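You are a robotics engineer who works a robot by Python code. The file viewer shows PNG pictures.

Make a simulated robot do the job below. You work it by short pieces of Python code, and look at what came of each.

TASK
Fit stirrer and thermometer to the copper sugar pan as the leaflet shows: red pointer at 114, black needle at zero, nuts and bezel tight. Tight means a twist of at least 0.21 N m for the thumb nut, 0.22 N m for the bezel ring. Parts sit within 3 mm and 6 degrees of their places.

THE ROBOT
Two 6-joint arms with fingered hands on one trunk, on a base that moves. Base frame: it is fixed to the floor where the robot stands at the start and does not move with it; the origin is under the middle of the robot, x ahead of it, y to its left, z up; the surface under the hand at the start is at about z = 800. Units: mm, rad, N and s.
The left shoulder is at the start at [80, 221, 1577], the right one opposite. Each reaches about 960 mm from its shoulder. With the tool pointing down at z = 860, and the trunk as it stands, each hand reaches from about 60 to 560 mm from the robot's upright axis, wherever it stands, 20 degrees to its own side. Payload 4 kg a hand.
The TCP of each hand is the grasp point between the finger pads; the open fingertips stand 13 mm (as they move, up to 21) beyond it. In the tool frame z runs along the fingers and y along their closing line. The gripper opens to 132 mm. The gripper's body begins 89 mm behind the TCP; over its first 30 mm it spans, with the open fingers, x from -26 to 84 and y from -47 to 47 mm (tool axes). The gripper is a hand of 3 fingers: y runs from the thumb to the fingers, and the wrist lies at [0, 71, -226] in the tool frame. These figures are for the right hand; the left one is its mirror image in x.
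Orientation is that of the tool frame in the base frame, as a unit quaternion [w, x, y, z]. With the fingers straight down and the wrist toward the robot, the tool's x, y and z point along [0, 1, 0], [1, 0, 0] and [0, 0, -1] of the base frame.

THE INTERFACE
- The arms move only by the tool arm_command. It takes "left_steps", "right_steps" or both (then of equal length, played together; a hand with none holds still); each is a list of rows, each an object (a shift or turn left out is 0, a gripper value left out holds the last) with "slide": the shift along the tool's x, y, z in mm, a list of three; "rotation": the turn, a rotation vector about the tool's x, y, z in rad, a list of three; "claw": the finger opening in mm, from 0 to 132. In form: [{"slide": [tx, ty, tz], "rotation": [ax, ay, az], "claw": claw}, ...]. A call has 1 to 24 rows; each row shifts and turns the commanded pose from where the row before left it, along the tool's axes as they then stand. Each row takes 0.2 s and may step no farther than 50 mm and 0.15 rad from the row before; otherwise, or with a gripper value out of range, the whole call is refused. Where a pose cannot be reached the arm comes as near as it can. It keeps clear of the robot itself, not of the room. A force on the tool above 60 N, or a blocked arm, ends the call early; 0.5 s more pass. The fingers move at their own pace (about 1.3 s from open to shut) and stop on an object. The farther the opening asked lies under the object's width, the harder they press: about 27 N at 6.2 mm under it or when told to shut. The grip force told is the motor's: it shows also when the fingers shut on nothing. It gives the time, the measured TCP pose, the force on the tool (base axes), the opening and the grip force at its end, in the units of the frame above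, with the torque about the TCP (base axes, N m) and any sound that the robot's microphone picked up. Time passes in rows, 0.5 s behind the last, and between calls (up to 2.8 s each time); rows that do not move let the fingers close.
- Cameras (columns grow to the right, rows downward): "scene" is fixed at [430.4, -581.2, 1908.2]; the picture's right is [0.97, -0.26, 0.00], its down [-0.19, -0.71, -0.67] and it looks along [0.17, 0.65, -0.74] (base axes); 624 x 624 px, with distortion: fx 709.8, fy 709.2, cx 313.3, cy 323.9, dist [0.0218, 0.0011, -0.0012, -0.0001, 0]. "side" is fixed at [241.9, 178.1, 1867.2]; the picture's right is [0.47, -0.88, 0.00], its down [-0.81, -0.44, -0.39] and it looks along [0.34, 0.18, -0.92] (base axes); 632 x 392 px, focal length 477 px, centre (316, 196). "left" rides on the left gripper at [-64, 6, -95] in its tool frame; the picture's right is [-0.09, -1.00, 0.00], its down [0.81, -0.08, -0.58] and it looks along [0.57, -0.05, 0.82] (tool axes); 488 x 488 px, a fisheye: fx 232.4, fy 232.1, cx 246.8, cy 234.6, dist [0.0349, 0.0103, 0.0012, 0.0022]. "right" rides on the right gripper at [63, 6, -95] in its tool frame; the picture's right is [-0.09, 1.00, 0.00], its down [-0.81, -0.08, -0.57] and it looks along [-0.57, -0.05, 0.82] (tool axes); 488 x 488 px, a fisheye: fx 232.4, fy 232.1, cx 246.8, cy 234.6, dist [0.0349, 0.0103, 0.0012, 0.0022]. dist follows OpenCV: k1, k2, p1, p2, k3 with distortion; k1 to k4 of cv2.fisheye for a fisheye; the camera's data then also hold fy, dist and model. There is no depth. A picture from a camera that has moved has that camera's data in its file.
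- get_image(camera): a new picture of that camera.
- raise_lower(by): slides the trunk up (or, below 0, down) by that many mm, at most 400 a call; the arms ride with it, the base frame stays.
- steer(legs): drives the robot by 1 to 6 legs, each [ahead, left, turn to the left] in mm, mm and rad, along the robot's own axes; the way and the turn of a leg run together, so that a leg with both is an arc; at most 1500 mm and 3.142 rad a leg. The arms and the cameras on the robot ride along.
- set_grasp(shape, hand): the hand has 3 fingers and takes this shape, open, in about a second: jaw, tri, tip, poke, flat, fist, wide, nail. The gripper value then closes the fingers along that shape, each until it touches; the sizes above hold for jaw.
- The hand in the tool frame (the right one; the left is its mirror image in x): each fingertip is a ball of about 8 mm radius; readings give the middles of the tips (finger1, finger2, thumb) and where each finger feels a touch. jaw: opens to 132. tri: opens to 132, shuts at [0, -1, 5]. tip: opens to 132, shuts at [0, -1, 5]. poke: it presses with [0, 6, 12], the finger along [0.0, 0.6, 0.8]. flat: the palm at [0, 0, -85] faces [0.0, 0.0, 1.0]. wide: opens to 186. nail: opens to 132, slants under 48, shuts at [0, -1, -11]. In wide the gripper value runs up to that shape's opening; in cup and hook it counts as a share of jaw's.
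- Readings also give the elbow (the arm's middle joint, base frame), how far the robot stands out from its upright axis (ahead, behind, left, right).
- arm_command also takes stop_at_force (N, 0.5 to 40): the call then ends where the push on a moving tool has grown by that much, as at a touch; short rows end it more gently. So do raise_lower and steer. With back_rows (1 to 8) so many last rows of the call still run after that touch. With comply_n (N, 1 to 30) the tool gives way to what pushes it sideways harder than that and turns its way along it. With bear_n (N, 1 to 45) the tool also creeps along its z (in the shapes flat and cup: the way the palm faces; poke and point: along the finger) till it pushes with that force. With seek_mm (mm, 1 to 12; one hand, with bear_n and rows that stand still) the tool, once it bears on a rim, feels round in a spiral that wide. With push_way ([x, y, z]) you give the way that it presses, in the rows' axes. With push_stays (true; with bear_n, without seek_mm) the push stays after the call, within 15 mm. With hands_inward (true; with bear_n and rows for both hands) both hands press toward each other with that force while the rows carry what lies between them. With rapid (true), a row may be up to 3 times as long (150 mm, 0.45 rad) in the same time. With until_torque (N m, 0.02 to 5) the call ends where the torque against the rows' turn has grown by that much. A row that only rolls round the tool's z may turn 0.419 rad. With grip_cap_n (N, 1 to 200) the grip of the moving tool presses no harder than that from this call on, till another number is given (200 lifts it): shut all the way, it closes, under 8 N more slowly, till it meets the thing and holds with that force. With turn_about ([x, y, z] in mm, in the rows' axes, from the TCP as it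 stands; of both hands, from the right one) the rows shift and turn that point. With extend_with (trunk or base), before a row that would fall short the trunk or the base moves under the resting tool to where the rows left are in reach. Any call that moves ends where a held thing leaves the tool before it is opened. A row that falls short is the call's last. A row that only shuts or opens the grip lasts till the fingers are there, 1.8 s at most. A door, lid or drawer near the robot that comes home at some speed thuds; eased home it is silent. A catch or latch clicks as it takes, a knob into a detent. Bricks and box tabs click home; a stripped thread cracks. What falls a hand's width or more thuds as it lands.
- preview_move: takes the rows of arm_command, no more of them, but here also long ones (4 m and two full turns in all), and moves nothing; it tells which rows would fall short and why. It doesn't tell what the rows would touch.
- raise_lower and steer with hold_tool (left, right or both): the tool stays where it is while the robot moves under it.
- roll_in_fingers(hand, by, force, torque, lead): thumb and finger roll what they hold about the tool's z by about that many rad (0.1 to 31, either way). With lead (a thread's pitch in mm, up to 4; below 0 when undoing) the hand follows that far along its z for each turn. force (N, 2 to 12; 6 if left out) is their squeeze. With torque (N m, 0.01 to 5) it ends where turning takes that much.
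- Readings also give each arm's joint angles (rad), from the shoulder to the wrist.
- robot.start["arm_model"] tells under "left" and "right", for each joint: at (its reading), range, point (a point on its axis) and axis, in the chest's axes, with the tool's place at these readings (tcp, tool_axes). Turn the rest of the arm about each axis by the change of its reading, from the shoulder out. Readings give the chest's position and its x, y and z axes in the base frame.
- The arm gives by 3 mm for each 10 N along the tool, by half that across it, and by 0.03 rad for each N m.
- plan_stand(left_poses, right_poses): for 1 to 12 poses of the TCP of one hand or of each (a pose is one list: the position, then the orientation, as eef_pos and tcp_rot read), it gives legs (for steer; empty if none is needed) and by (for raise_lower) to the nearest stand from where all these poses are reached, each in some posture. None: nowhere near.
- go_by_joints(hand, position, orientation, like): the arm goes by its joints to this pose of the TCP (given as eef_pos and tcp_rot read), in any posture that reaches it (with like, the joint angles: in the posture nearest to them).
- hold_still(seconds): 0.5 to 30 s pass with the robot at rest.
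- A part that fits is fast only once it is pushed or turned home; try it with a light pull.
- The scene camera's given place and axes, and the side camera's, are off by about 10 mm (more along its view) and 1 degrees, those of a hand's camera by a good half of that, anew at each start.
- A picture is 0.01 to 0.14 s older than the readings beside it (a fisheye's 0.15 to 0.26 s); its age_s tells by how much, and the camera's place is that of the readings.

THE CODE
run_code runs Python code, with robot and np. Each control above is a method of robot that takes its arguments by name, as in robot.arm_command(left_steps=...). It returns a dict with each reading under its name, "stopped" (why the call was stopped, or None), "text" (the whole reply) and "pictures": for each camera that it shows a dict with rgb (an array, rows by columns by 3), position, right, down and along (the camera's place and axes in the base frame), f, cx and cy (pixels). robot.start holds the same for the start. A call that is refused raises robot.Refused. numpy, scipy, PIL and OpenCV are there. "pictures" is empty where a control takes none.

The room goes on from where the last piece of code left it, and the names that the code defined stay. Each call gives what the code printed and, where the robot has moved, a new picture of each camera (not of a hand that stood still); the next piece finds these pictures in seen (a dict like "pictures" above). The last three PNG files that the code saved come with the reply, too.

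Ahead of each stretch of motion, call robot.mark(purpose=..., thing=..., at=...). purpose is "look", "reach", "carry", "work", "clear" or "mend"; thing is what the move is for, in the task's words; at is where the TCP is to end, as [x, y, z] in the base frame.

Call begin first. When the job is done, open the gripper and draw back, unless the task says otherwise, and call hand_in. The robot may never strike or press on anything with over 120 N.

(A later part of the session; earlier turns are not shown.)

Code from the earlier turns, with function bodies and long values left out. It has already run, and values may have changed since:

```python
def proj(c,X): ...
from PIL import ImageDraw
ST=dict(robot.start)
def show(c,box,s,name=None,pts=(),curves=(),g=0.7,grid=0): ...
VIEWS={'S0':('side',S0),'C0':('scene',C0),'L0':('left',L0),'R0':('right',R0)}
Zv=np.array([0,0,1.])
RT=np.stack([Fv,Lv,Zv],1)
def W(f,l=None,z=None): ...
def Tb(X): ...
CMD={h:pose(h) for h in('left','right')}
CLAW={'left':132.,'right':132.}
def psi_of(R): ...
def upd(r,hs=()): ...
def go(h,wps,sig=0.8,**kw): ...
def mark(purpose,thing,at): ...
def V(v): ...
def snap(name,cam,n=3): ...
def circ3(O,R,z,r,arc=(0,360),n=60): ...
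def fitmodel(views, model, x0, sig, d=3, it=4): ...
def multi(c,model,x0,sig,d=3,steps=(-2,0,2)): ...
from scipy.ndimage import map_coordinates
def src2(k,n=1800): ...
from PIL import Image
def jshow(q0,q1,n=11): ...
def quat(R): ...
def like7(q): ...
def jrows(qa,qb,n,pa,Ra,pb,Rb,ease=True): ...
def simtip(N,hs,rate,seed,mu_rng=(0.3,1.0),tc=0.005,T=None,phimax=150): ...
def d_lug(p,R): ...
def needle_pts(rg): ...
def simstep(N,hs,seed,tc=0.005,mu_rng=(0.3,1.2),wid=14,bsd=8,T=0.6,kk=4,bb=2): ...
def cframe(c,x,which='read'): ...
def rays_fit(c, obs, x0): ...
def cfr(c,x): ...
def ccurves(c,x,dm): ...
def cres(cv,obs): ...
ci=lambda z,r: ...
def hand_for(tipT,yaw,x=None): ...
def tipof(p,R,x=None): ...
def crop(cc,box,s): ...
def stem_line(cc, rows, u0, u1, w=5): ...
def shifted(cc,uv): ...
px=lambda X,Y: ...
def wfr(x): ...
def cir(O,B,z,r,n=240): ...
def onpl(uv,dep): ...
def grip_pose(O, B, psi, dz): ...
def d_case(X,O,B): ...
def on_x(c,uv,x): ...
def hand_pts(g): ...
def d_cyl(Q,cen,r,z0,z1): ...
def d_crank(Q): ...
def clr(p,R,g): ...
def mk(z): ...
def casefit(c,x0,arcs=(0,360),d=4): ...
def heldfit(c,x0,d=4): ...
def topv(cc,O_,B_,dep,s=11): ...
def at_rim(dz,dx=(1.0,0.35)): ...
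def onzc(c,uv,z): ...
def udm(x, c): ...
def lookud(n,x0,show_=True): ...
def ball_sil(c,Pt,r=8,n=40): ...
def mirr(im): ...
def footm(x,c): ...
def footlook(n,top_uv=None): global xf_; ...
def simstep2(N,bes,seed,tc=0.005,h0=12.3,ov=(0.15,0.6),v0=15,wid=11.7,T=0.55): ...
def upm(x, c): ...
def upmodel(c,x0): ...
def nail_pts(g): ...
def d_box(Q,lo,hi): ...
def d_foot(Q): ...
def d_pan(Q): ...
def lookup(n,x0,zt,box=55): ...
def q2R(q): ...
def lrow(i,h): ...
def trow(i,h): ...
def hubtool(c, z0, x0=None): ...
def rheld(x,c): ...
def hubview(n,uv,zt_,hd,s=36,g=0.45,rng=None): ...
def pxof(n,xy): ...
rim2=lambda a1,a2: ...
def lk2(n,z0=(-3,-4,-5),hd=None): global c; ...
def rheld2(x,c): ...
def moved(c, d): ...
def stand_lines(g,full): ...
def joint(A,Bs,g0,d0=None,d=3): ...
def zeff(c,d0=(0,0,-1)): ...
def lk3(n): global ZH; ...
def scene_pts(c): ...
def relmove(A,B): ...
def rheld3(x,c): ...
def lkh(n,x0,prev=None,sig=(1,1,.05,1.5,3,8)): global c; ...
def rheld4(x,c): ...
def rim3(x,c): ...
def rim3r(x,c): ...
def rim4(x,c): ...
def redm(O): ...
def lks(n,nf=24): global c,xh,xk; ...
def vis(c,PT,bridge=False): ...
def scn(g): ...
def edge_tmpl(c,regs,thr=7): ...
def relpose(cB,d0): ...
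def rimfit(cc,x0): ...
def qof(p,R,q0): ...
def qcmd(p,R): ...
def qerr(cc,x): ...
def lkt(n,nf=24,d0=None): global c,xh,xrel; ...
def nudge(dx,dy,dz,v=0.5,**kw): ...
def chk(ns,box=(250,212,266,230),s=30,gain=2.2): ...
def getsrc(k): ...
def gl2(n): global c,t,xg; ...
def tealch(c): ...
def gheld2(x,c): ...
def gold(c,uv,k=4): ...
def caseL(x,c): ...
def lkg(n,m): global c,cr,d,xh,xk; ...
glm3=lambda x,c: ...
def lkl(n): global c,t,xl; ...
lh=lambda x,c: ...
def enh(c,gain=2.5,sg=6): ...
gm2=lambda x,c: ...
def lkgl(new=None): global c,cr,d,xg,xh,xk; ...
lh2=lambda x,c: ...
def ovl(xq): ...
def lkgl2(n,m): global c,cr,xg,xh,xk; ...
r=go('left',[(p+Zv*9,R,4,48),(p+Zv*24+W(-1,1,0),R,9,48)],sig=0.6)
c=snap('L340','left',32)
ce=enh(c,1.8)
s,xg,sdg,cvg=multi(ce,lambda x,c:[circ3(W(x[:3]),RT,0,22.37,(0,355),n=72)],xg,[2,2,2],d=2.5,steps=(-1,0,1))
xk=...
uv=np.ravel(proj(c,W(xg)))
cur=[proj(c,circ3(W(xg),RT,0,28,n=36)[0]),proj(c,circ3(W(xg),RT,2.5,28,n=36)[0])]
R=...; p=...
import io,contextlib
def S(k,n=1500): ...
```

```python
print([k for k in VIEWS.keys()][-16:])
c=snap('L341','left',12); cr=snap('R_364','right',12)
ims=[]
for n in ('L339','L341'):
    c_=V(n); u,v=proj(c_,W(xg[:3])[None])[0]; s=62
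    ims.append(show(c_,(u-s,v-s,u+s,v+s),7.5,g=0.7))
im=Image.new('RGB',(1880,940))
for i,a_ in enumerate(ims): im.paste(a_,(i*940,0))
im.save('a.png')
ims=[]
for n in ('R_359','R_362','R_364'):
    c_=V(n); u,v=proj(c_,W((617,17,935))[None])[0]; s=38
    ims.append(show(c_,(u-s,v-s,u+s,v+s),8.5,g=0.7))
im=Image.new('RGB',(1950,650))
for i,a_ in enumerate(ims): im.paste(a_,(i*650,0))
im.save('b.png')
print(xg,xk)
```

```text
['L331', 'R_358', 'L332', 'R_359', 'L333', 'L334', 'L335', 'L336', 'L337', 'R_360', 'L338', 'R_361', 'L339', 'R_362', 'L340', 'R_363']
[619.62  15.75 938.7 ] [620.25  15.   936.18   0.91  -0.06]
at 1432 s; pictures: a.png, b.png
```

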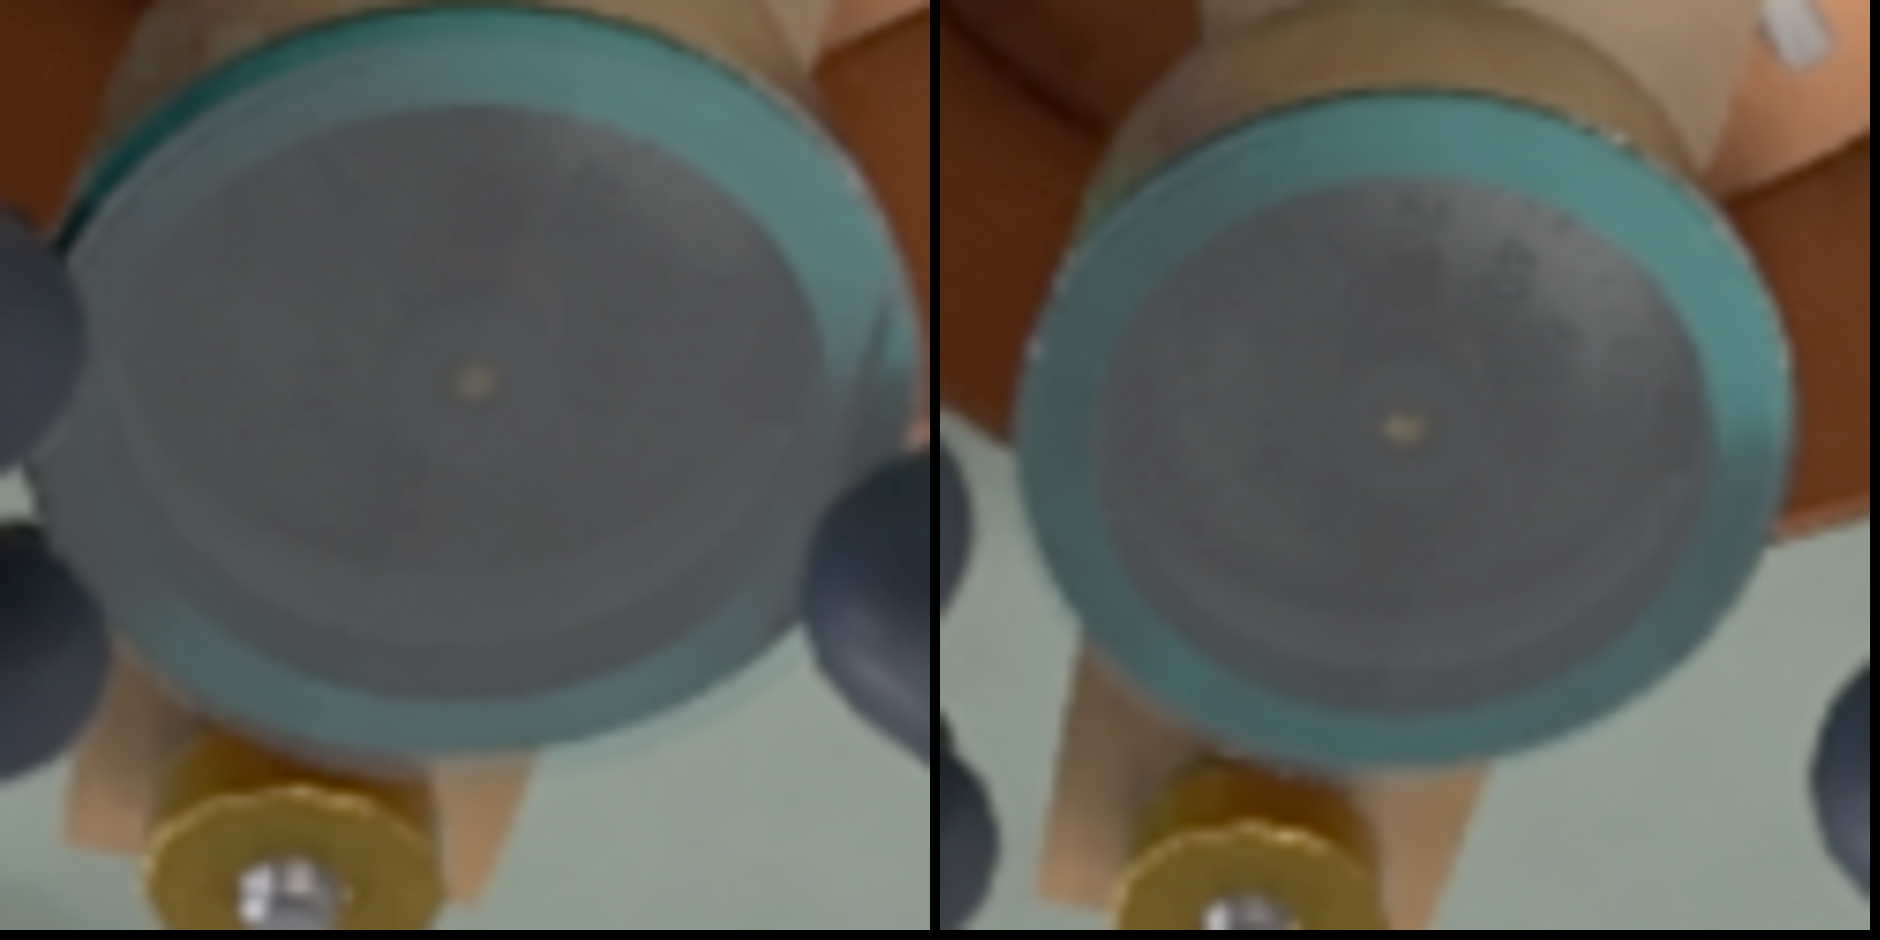

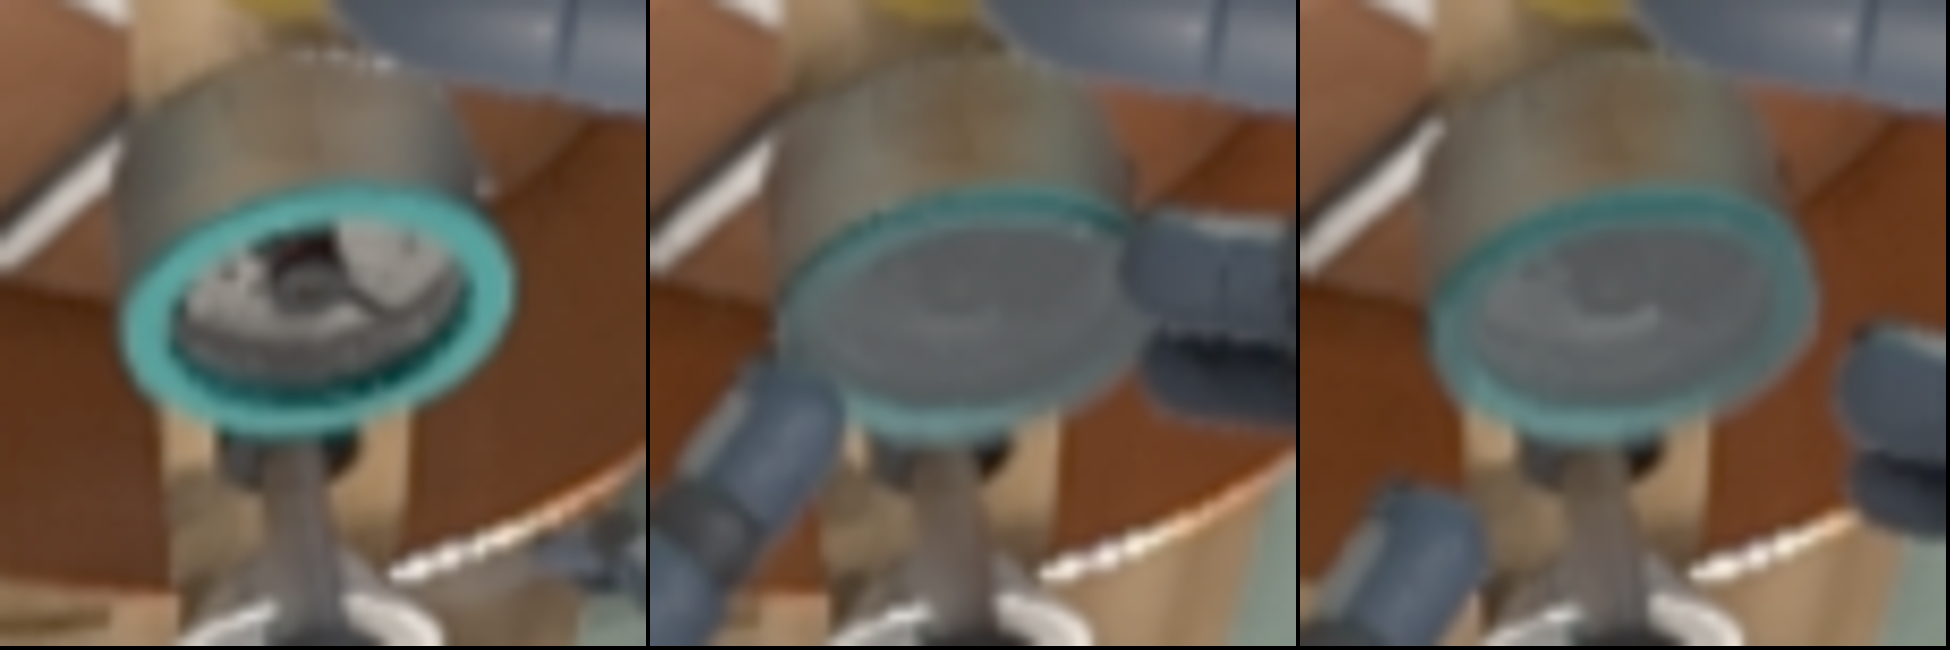

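```python
c=snap('L341','left',24); cr=snap('R_364','right',24)
x,sd,cvv=fitmodel([c],lambda x,c:[circ3(W(x[:3]),RT,0,22.37,(0,355),72)],list(xg[:3]),[2,2,.01],d=2,it=5); print(x.round(2),sd.round(2))
xgi=x
u,v=proj(c,W(xgi[:3])[None])[0]; s=60
i1=show(c,(u-s,v-s,u+s,v+s),15,g=0.7,name='a.png')
cur=[proj(c,circ3(W(xgi[:3]),RT,z,28,(0,355),144)[0]) for z in (0,2.5)]
i2=show(c,(u-s,v-s,u+s,v+s),15,g=0.7,name='b.png',curves=cur)
print([k for k in VIEWS if k.startswith('L13') or k.startswith('L14')])
```

```text
[619.65  15.76 938.7 ] [0.08 0.06 0.01]
['L13', 'L14', 'L130', 'L131', 'L132', 'L133', 'L134', 'L135', 'L136', 'L137', 'L138', 'L139', 'L140', 'L141', 'L142', 'L143', 'L144', 'L145', 'L146', 'L147', 'L148', 'L149']
at 1432 s; pictures: a.png, b.png
```

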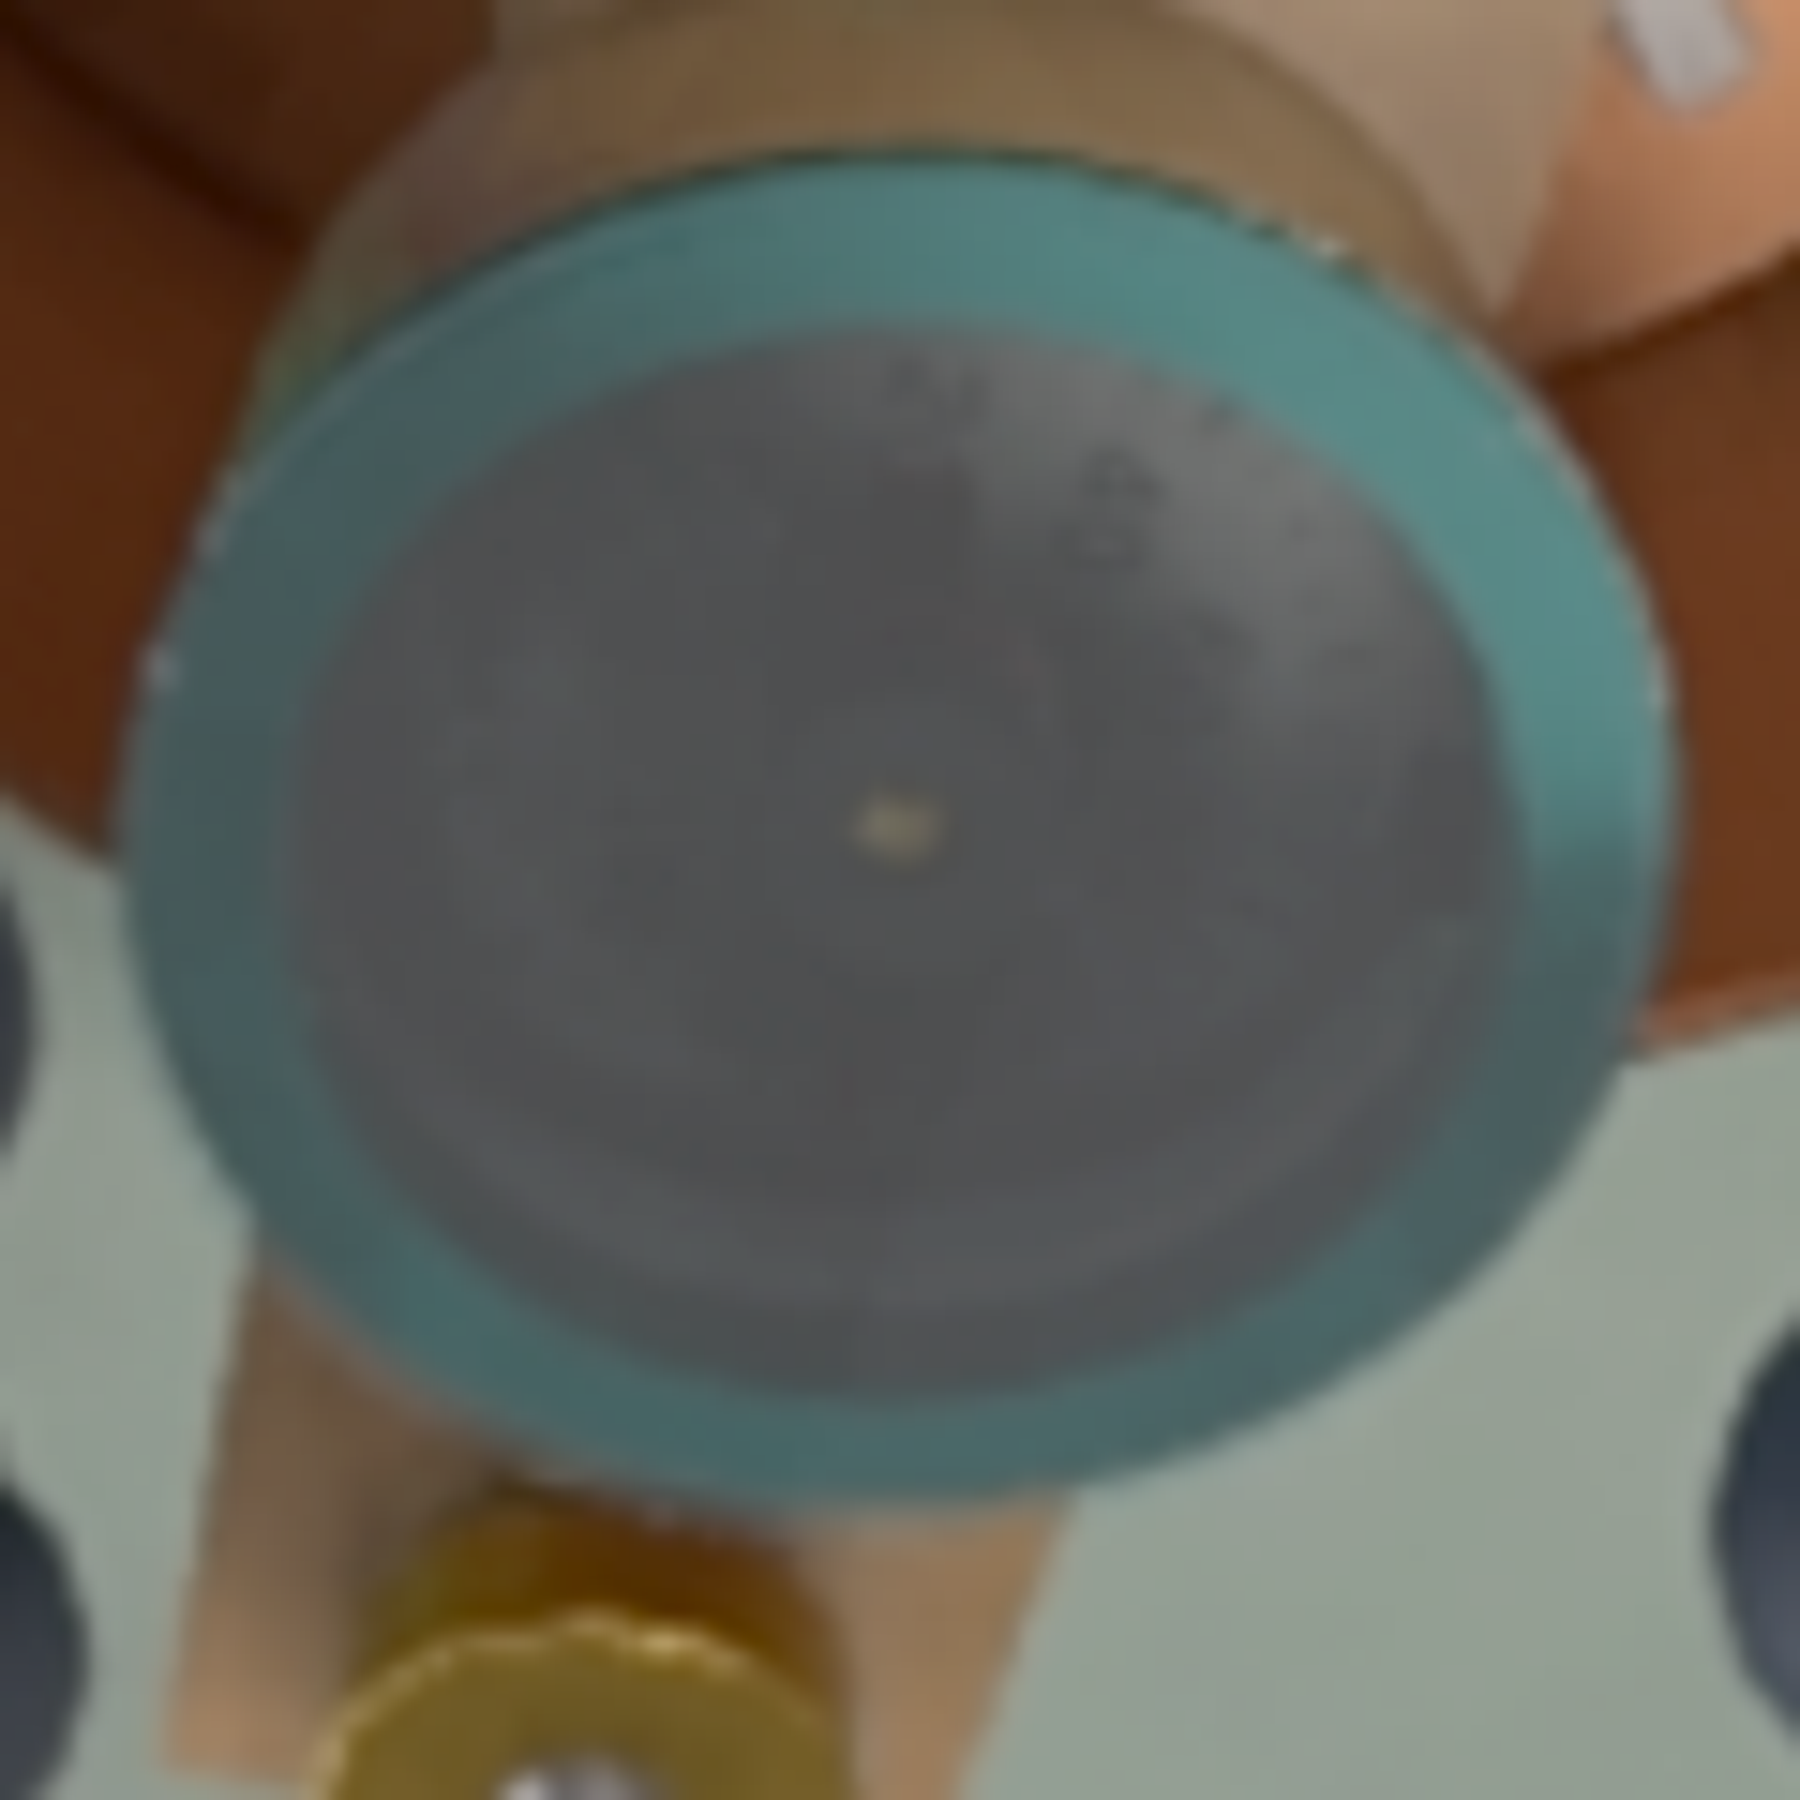

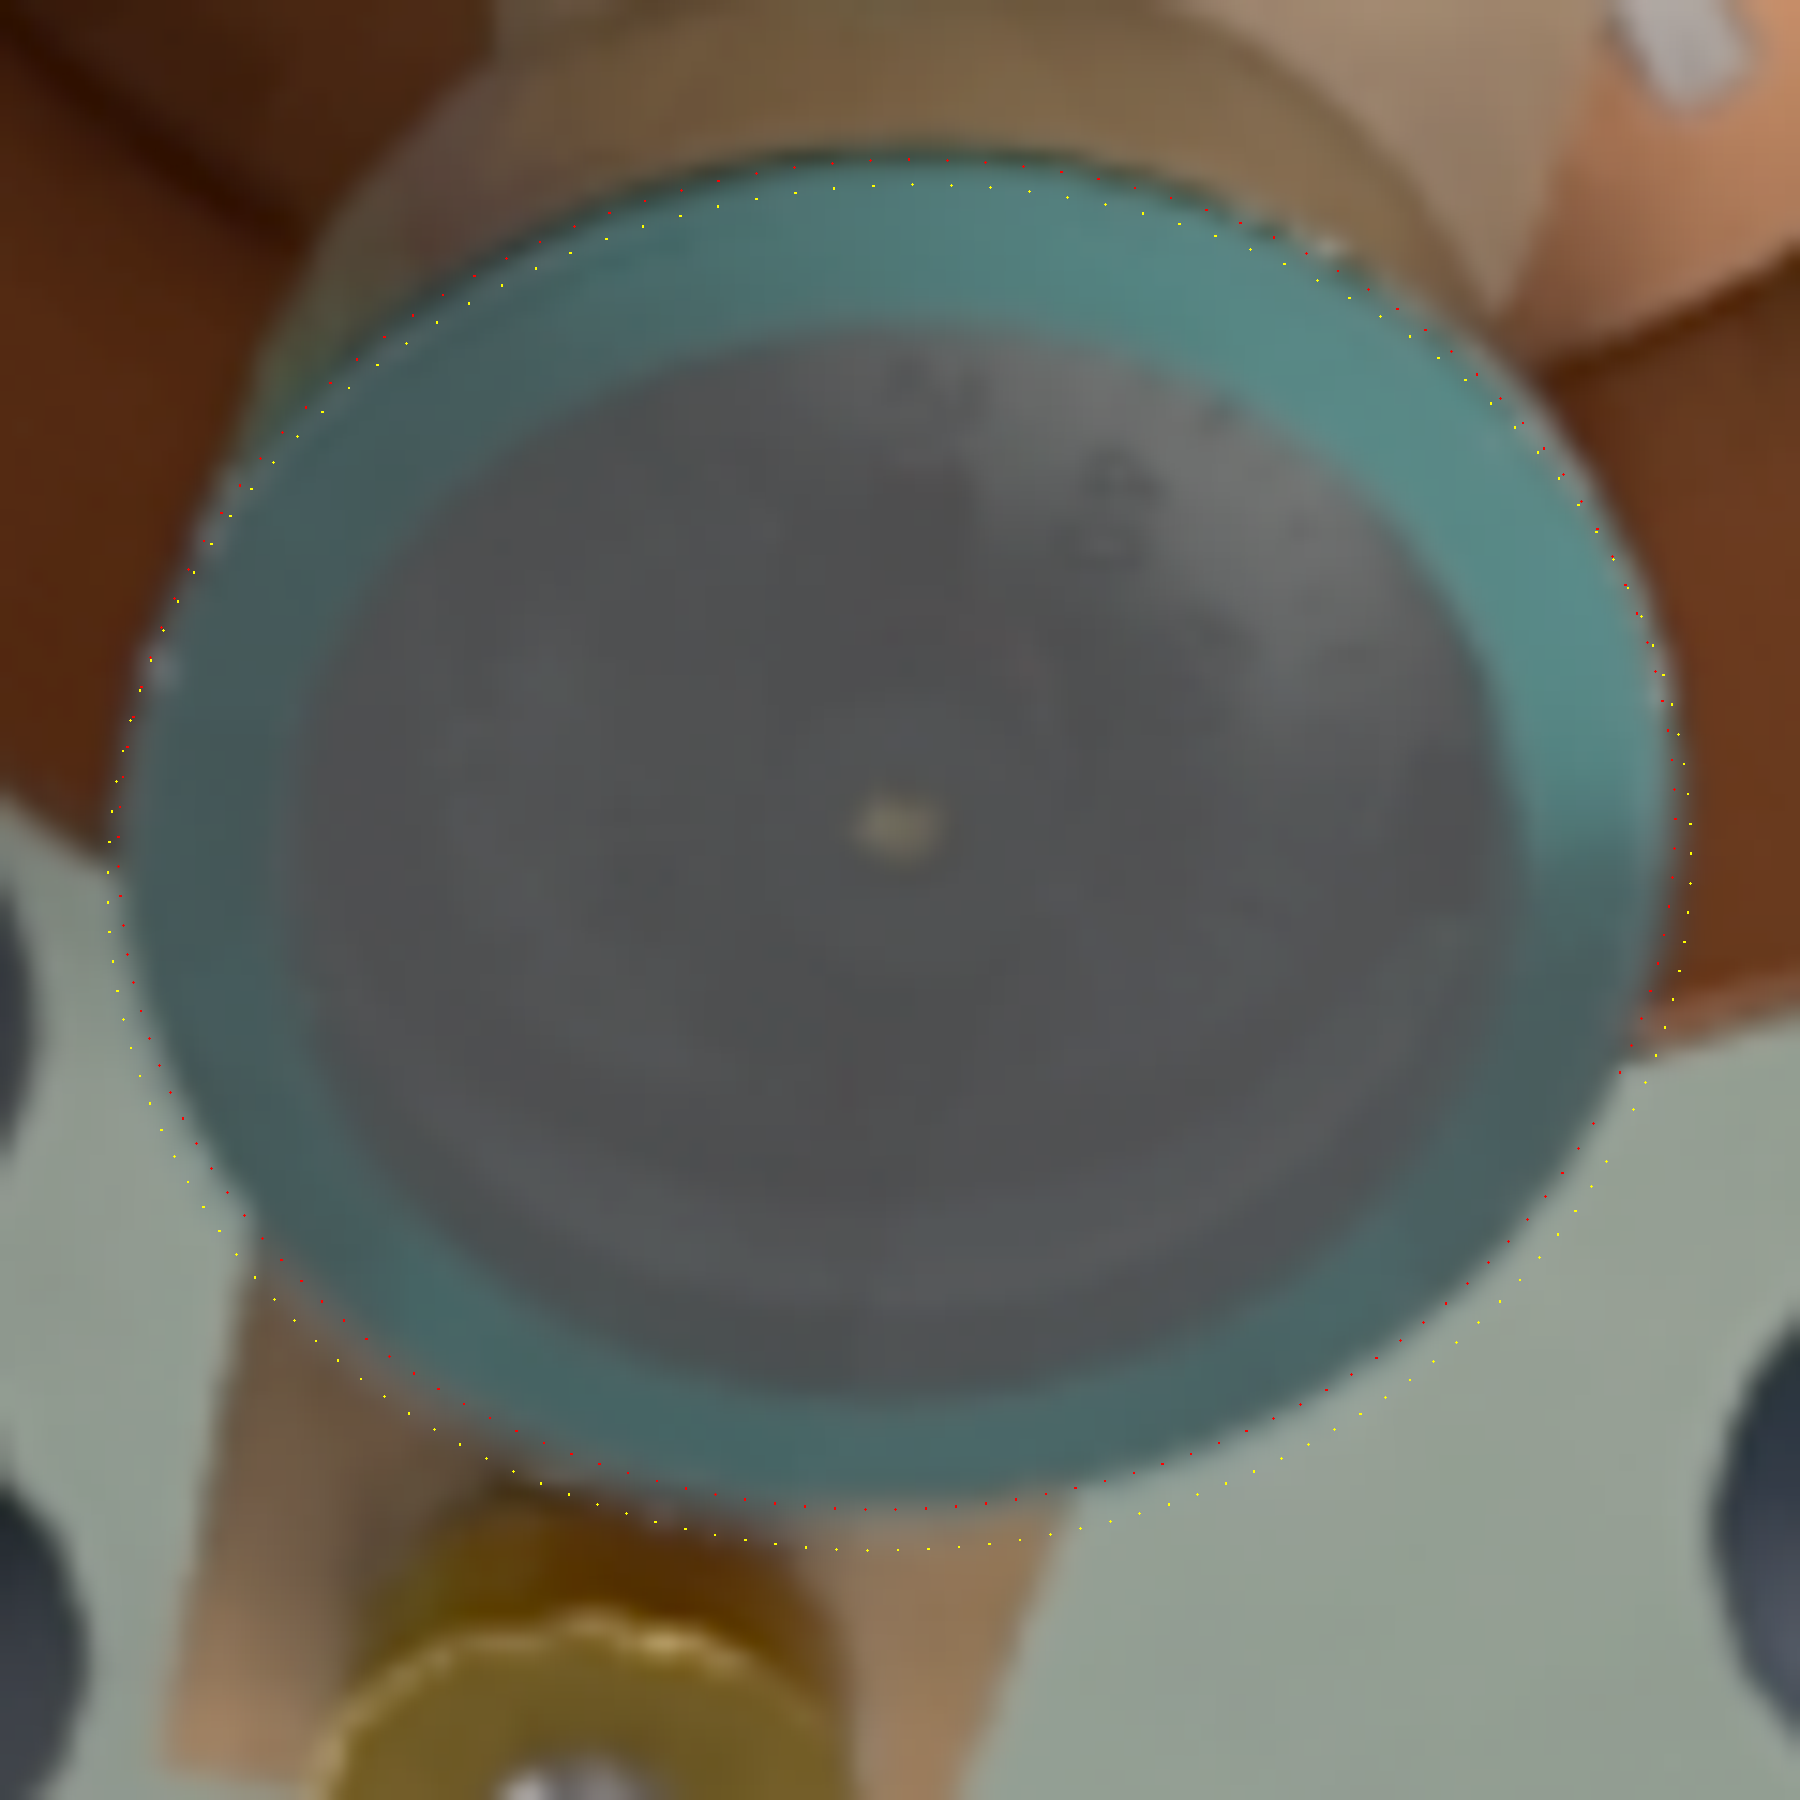

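```python
def vdir(c,X): d=Tb(X-c['position']); return np.degrees(np.arctan2(d[1],d[0]))
def plot(series,name,W_=900,H_=420,cols=2):
    n=len(series); im=Image.new('RGB',(W_*cols,H_*int(np.ceil(n/cols))),'white'); d=ImageDraw.Draw(im)
    for i,(title,xs,Ps) in enumerate(series):
        ox,oy=(i%cols)*W_,(i//cols)*H_; mx=max(P.max() for P in Ps)*1.05
        for xv in np.arange(np.ceil(xs[0]),xs[-1]+.01,1):
            X=ox+20+(xv-xs[0])/(xs[-1]-xs[0])*(W_-40); d.line([(X,oy+15),(X,oy+H_-20)],fill=(220,220,220)); d.text((X-6,oy+H_-16),'%g'%xv,fill='black')
        for j,P in enumerate(Ps):
            for k,col in enumerate(('red','green','blue')):
                pts=[(ox+20+(x-xs[0])/(xs[-1]-xs[0])*(W_-40),oy+H_-20-y/mx*(H_-40)) for x,y in zip(xs,P[:,k])]
                if j==0: d.line(pts,fill=col,width=2)
                else:
                    for q in pts[::3]: d.ellipse([q[0]-1,q[1]-1,q[0]+1,q[1]+1],fill=col)
        d.text((ox+25,oy+2),title,fill='black')
    im.save(name)
def rprof(c,O,a0,a1,rs):
    out=[]
    for a_ in np.radians(np.linspace(a0,a1,15)):
        P=np.array([W(O+r_*np.array([np.cos(a_),np.sin(a_),0])) for r_ in rs]); uv=proj(c,P)
        out.append(np.stack([map_coordinates(c['f32'][...,k],[uv[:,1],uv[:,0]],order=3) for k in range(3)],1))
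    return np.mean(out,0)
rs=np.linspace(20,38,181)
aL=vdir(c,W(xgi[:3])); print(aL,Tb(c['position']))
cb=V('R_359'); 
xr_,sd,cvv=fitmodel([cb],lambda x,c:[circ3(W(x[:3]),RT,0,28,(10,170),72),circ3(W(x[:3]),RT,0,22.37,(200,340),72)],[616.8,17.3,934.5],[2,2,.01],d=2,it=5); print(xr_.round(2)); aR=vdir(cr,W(xr_)); print(aR,Tb(cr['position']),Tb(cb['position']))
ser=[('L far (bridge)',rs,[rprof(c,xgi,aL-5,aL+8,rs)]),('L far2',rs,[rprof(c,xgi,aL+8,aL+20,rs)]),('L far3',rs,[rprof(c,xgi,aL-20,aL-8,rs)]),('L near',rs,[rprof(c,xgi,aL+170,aL+190,rs)]),
('R far',rs,[rprof(cr,xr_,aR-8,aR+8,rs),rprof(cb,xr_,aR-8,aR+8,rs)]),('R near',rs,[rprof(cr,xr_,aR+165,aR+195,rs),rprof(cb,xr_,aR+165,aR+195,rs)]),
('R far-40',rs,[rprof(cr,xr_,aR-60,aR-45,rs),rprof(cb,xr_,aR-60,aR-45,rs)]),('R far+40',rs,[rprof(cr,xr_,aR+45,aR+60,rs),rprof(cb,xr_,aR+45,aR+60,rs)])]
plot(ser,'a.png')
```

```text
-70.7195077957007 [ 598.59   75.96 1045.65]
[617.23  17.22 934.5 ]
97.63323749202067 [ 648.45 -215.76 1108.07] [ 648.45 -215.76 1108.07]
at 1432 s; pictures: a.png
```

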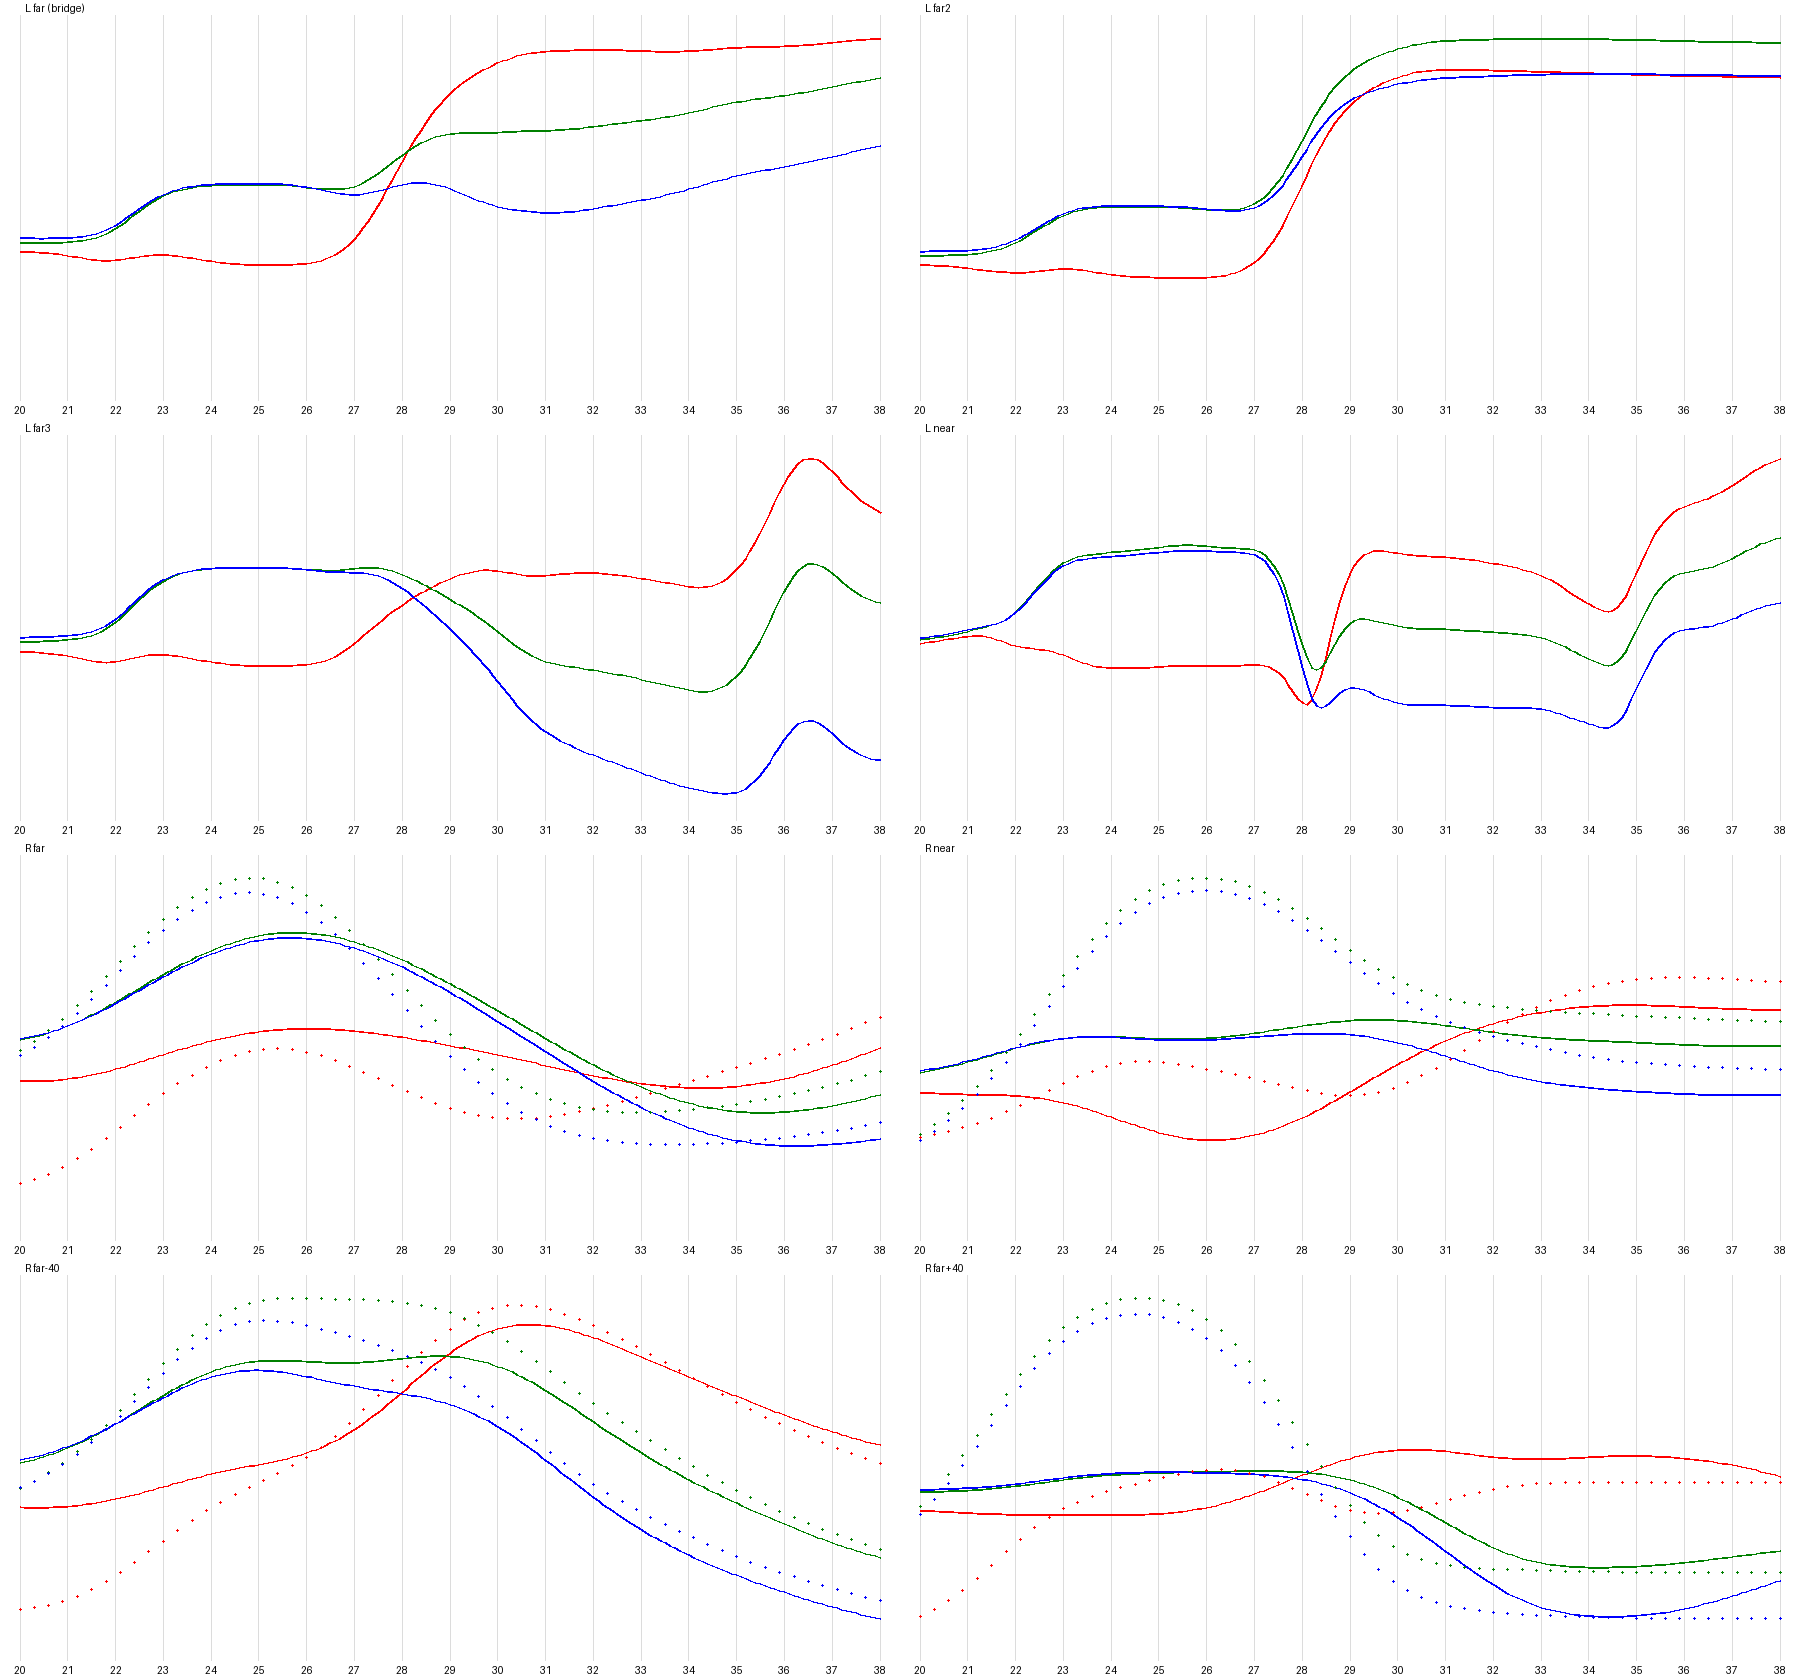

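```python
import linecache
ks=[]
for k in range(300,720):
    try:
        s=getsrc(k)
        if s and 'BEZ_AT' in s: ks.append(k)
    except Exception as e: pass
print(ks)
k=ks[0]
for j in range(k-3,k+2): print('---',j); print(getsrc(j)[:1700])
print(S(263,1500))
```

```text
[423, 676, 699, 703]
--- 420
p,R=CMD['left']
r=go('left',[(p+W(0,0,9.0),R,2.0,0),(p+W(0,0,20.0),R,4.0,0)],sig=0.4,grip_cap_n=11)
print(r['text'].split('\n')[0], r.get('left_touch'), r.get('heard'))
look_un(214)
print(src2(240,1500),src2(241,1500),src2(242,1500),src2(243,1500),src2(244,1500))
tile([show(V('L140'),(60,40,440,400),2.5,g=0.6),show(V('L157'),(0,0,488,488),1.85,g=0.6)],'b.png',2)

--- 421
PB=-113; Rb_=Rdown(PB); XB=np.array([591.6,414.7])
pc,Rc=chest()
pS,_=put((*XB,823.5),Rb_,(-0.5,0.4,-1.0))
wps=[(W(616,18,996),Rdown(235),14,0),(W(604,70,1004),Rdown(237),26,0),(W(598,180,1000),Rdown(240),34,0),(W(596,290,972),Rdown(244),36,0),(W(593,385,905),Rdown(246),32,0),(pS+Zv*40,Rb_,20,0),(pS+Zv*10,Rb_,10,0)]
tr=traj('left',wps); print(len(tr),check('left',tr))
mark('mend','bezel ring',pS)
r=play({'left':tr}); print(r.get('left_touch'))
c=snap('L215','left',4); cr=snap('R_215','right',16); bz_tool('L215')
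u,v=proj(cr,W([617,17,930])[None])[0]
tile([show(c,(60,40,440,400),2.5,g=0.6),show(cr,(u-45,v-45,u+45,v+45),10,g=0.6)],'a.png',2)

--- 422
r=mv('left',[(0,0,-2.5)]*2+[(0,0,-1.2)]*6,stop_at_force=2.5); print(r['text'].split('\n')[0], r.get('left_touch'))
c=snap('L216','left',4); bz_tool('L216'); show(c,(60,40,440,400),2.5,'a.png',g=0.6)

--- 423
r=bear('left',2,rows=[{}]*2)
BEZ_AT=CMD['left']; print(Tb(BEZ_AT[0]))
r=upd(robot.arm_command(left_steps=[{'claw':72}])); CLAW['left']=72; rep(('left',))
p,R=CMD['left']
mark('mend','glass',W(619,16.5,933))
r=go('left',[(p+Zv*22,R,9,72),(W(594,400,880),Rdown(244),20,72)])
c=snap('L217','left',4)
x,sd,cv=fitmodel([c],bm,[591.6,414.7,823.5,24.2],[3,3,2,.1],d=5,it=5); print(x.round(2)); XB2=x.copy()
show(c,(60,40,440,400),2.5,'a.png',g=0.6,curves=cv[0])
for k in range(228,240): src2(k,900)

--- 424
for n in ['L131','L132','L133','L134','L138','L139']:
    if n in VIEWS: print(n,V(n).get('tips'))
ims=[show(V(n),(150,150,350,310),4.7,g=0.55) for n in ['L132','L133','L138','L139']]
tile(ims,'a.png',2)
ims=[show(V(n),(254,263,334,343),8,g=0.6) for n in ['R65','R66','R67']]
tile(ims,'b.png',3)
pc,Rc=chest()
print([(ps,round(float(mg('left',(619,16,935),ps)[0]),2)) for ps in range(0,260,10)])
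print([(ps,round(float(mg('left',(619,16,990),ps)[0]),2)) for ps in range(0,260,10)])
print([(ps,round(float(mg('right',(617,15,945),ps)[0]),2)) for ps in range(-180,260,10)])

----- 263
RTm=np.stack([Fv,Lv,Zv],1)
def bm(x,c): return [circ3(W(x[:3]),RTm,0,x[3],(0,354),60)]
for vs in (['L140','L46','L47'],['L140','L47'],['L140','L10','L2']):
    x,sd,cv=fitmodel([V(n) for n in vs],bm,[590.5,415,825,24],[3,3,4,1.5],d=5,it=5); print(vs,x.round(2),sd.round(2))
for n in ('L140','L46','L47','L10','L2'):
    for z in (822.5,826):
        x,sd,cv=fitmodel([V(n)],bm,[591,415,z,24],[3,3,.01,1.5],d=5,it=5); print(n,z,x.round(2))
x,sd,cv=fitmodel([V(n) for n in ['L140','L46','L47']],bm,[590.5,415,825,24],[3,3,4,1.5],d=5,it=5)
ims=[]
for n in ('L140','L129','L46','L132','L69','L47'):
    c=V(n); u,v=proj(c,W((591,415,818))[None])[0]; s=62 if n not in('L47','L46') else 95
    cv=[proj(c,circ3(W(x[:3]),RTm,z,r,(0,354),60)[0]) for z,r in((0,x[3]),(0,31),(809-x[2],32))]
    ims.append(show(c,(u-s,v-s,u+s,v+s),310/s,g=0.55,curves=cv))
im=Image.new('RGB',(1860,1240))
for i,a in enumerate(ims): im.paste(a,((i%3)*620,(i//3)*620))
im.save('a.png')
at 1432 s; pictures: none, as the robot has not moved
```

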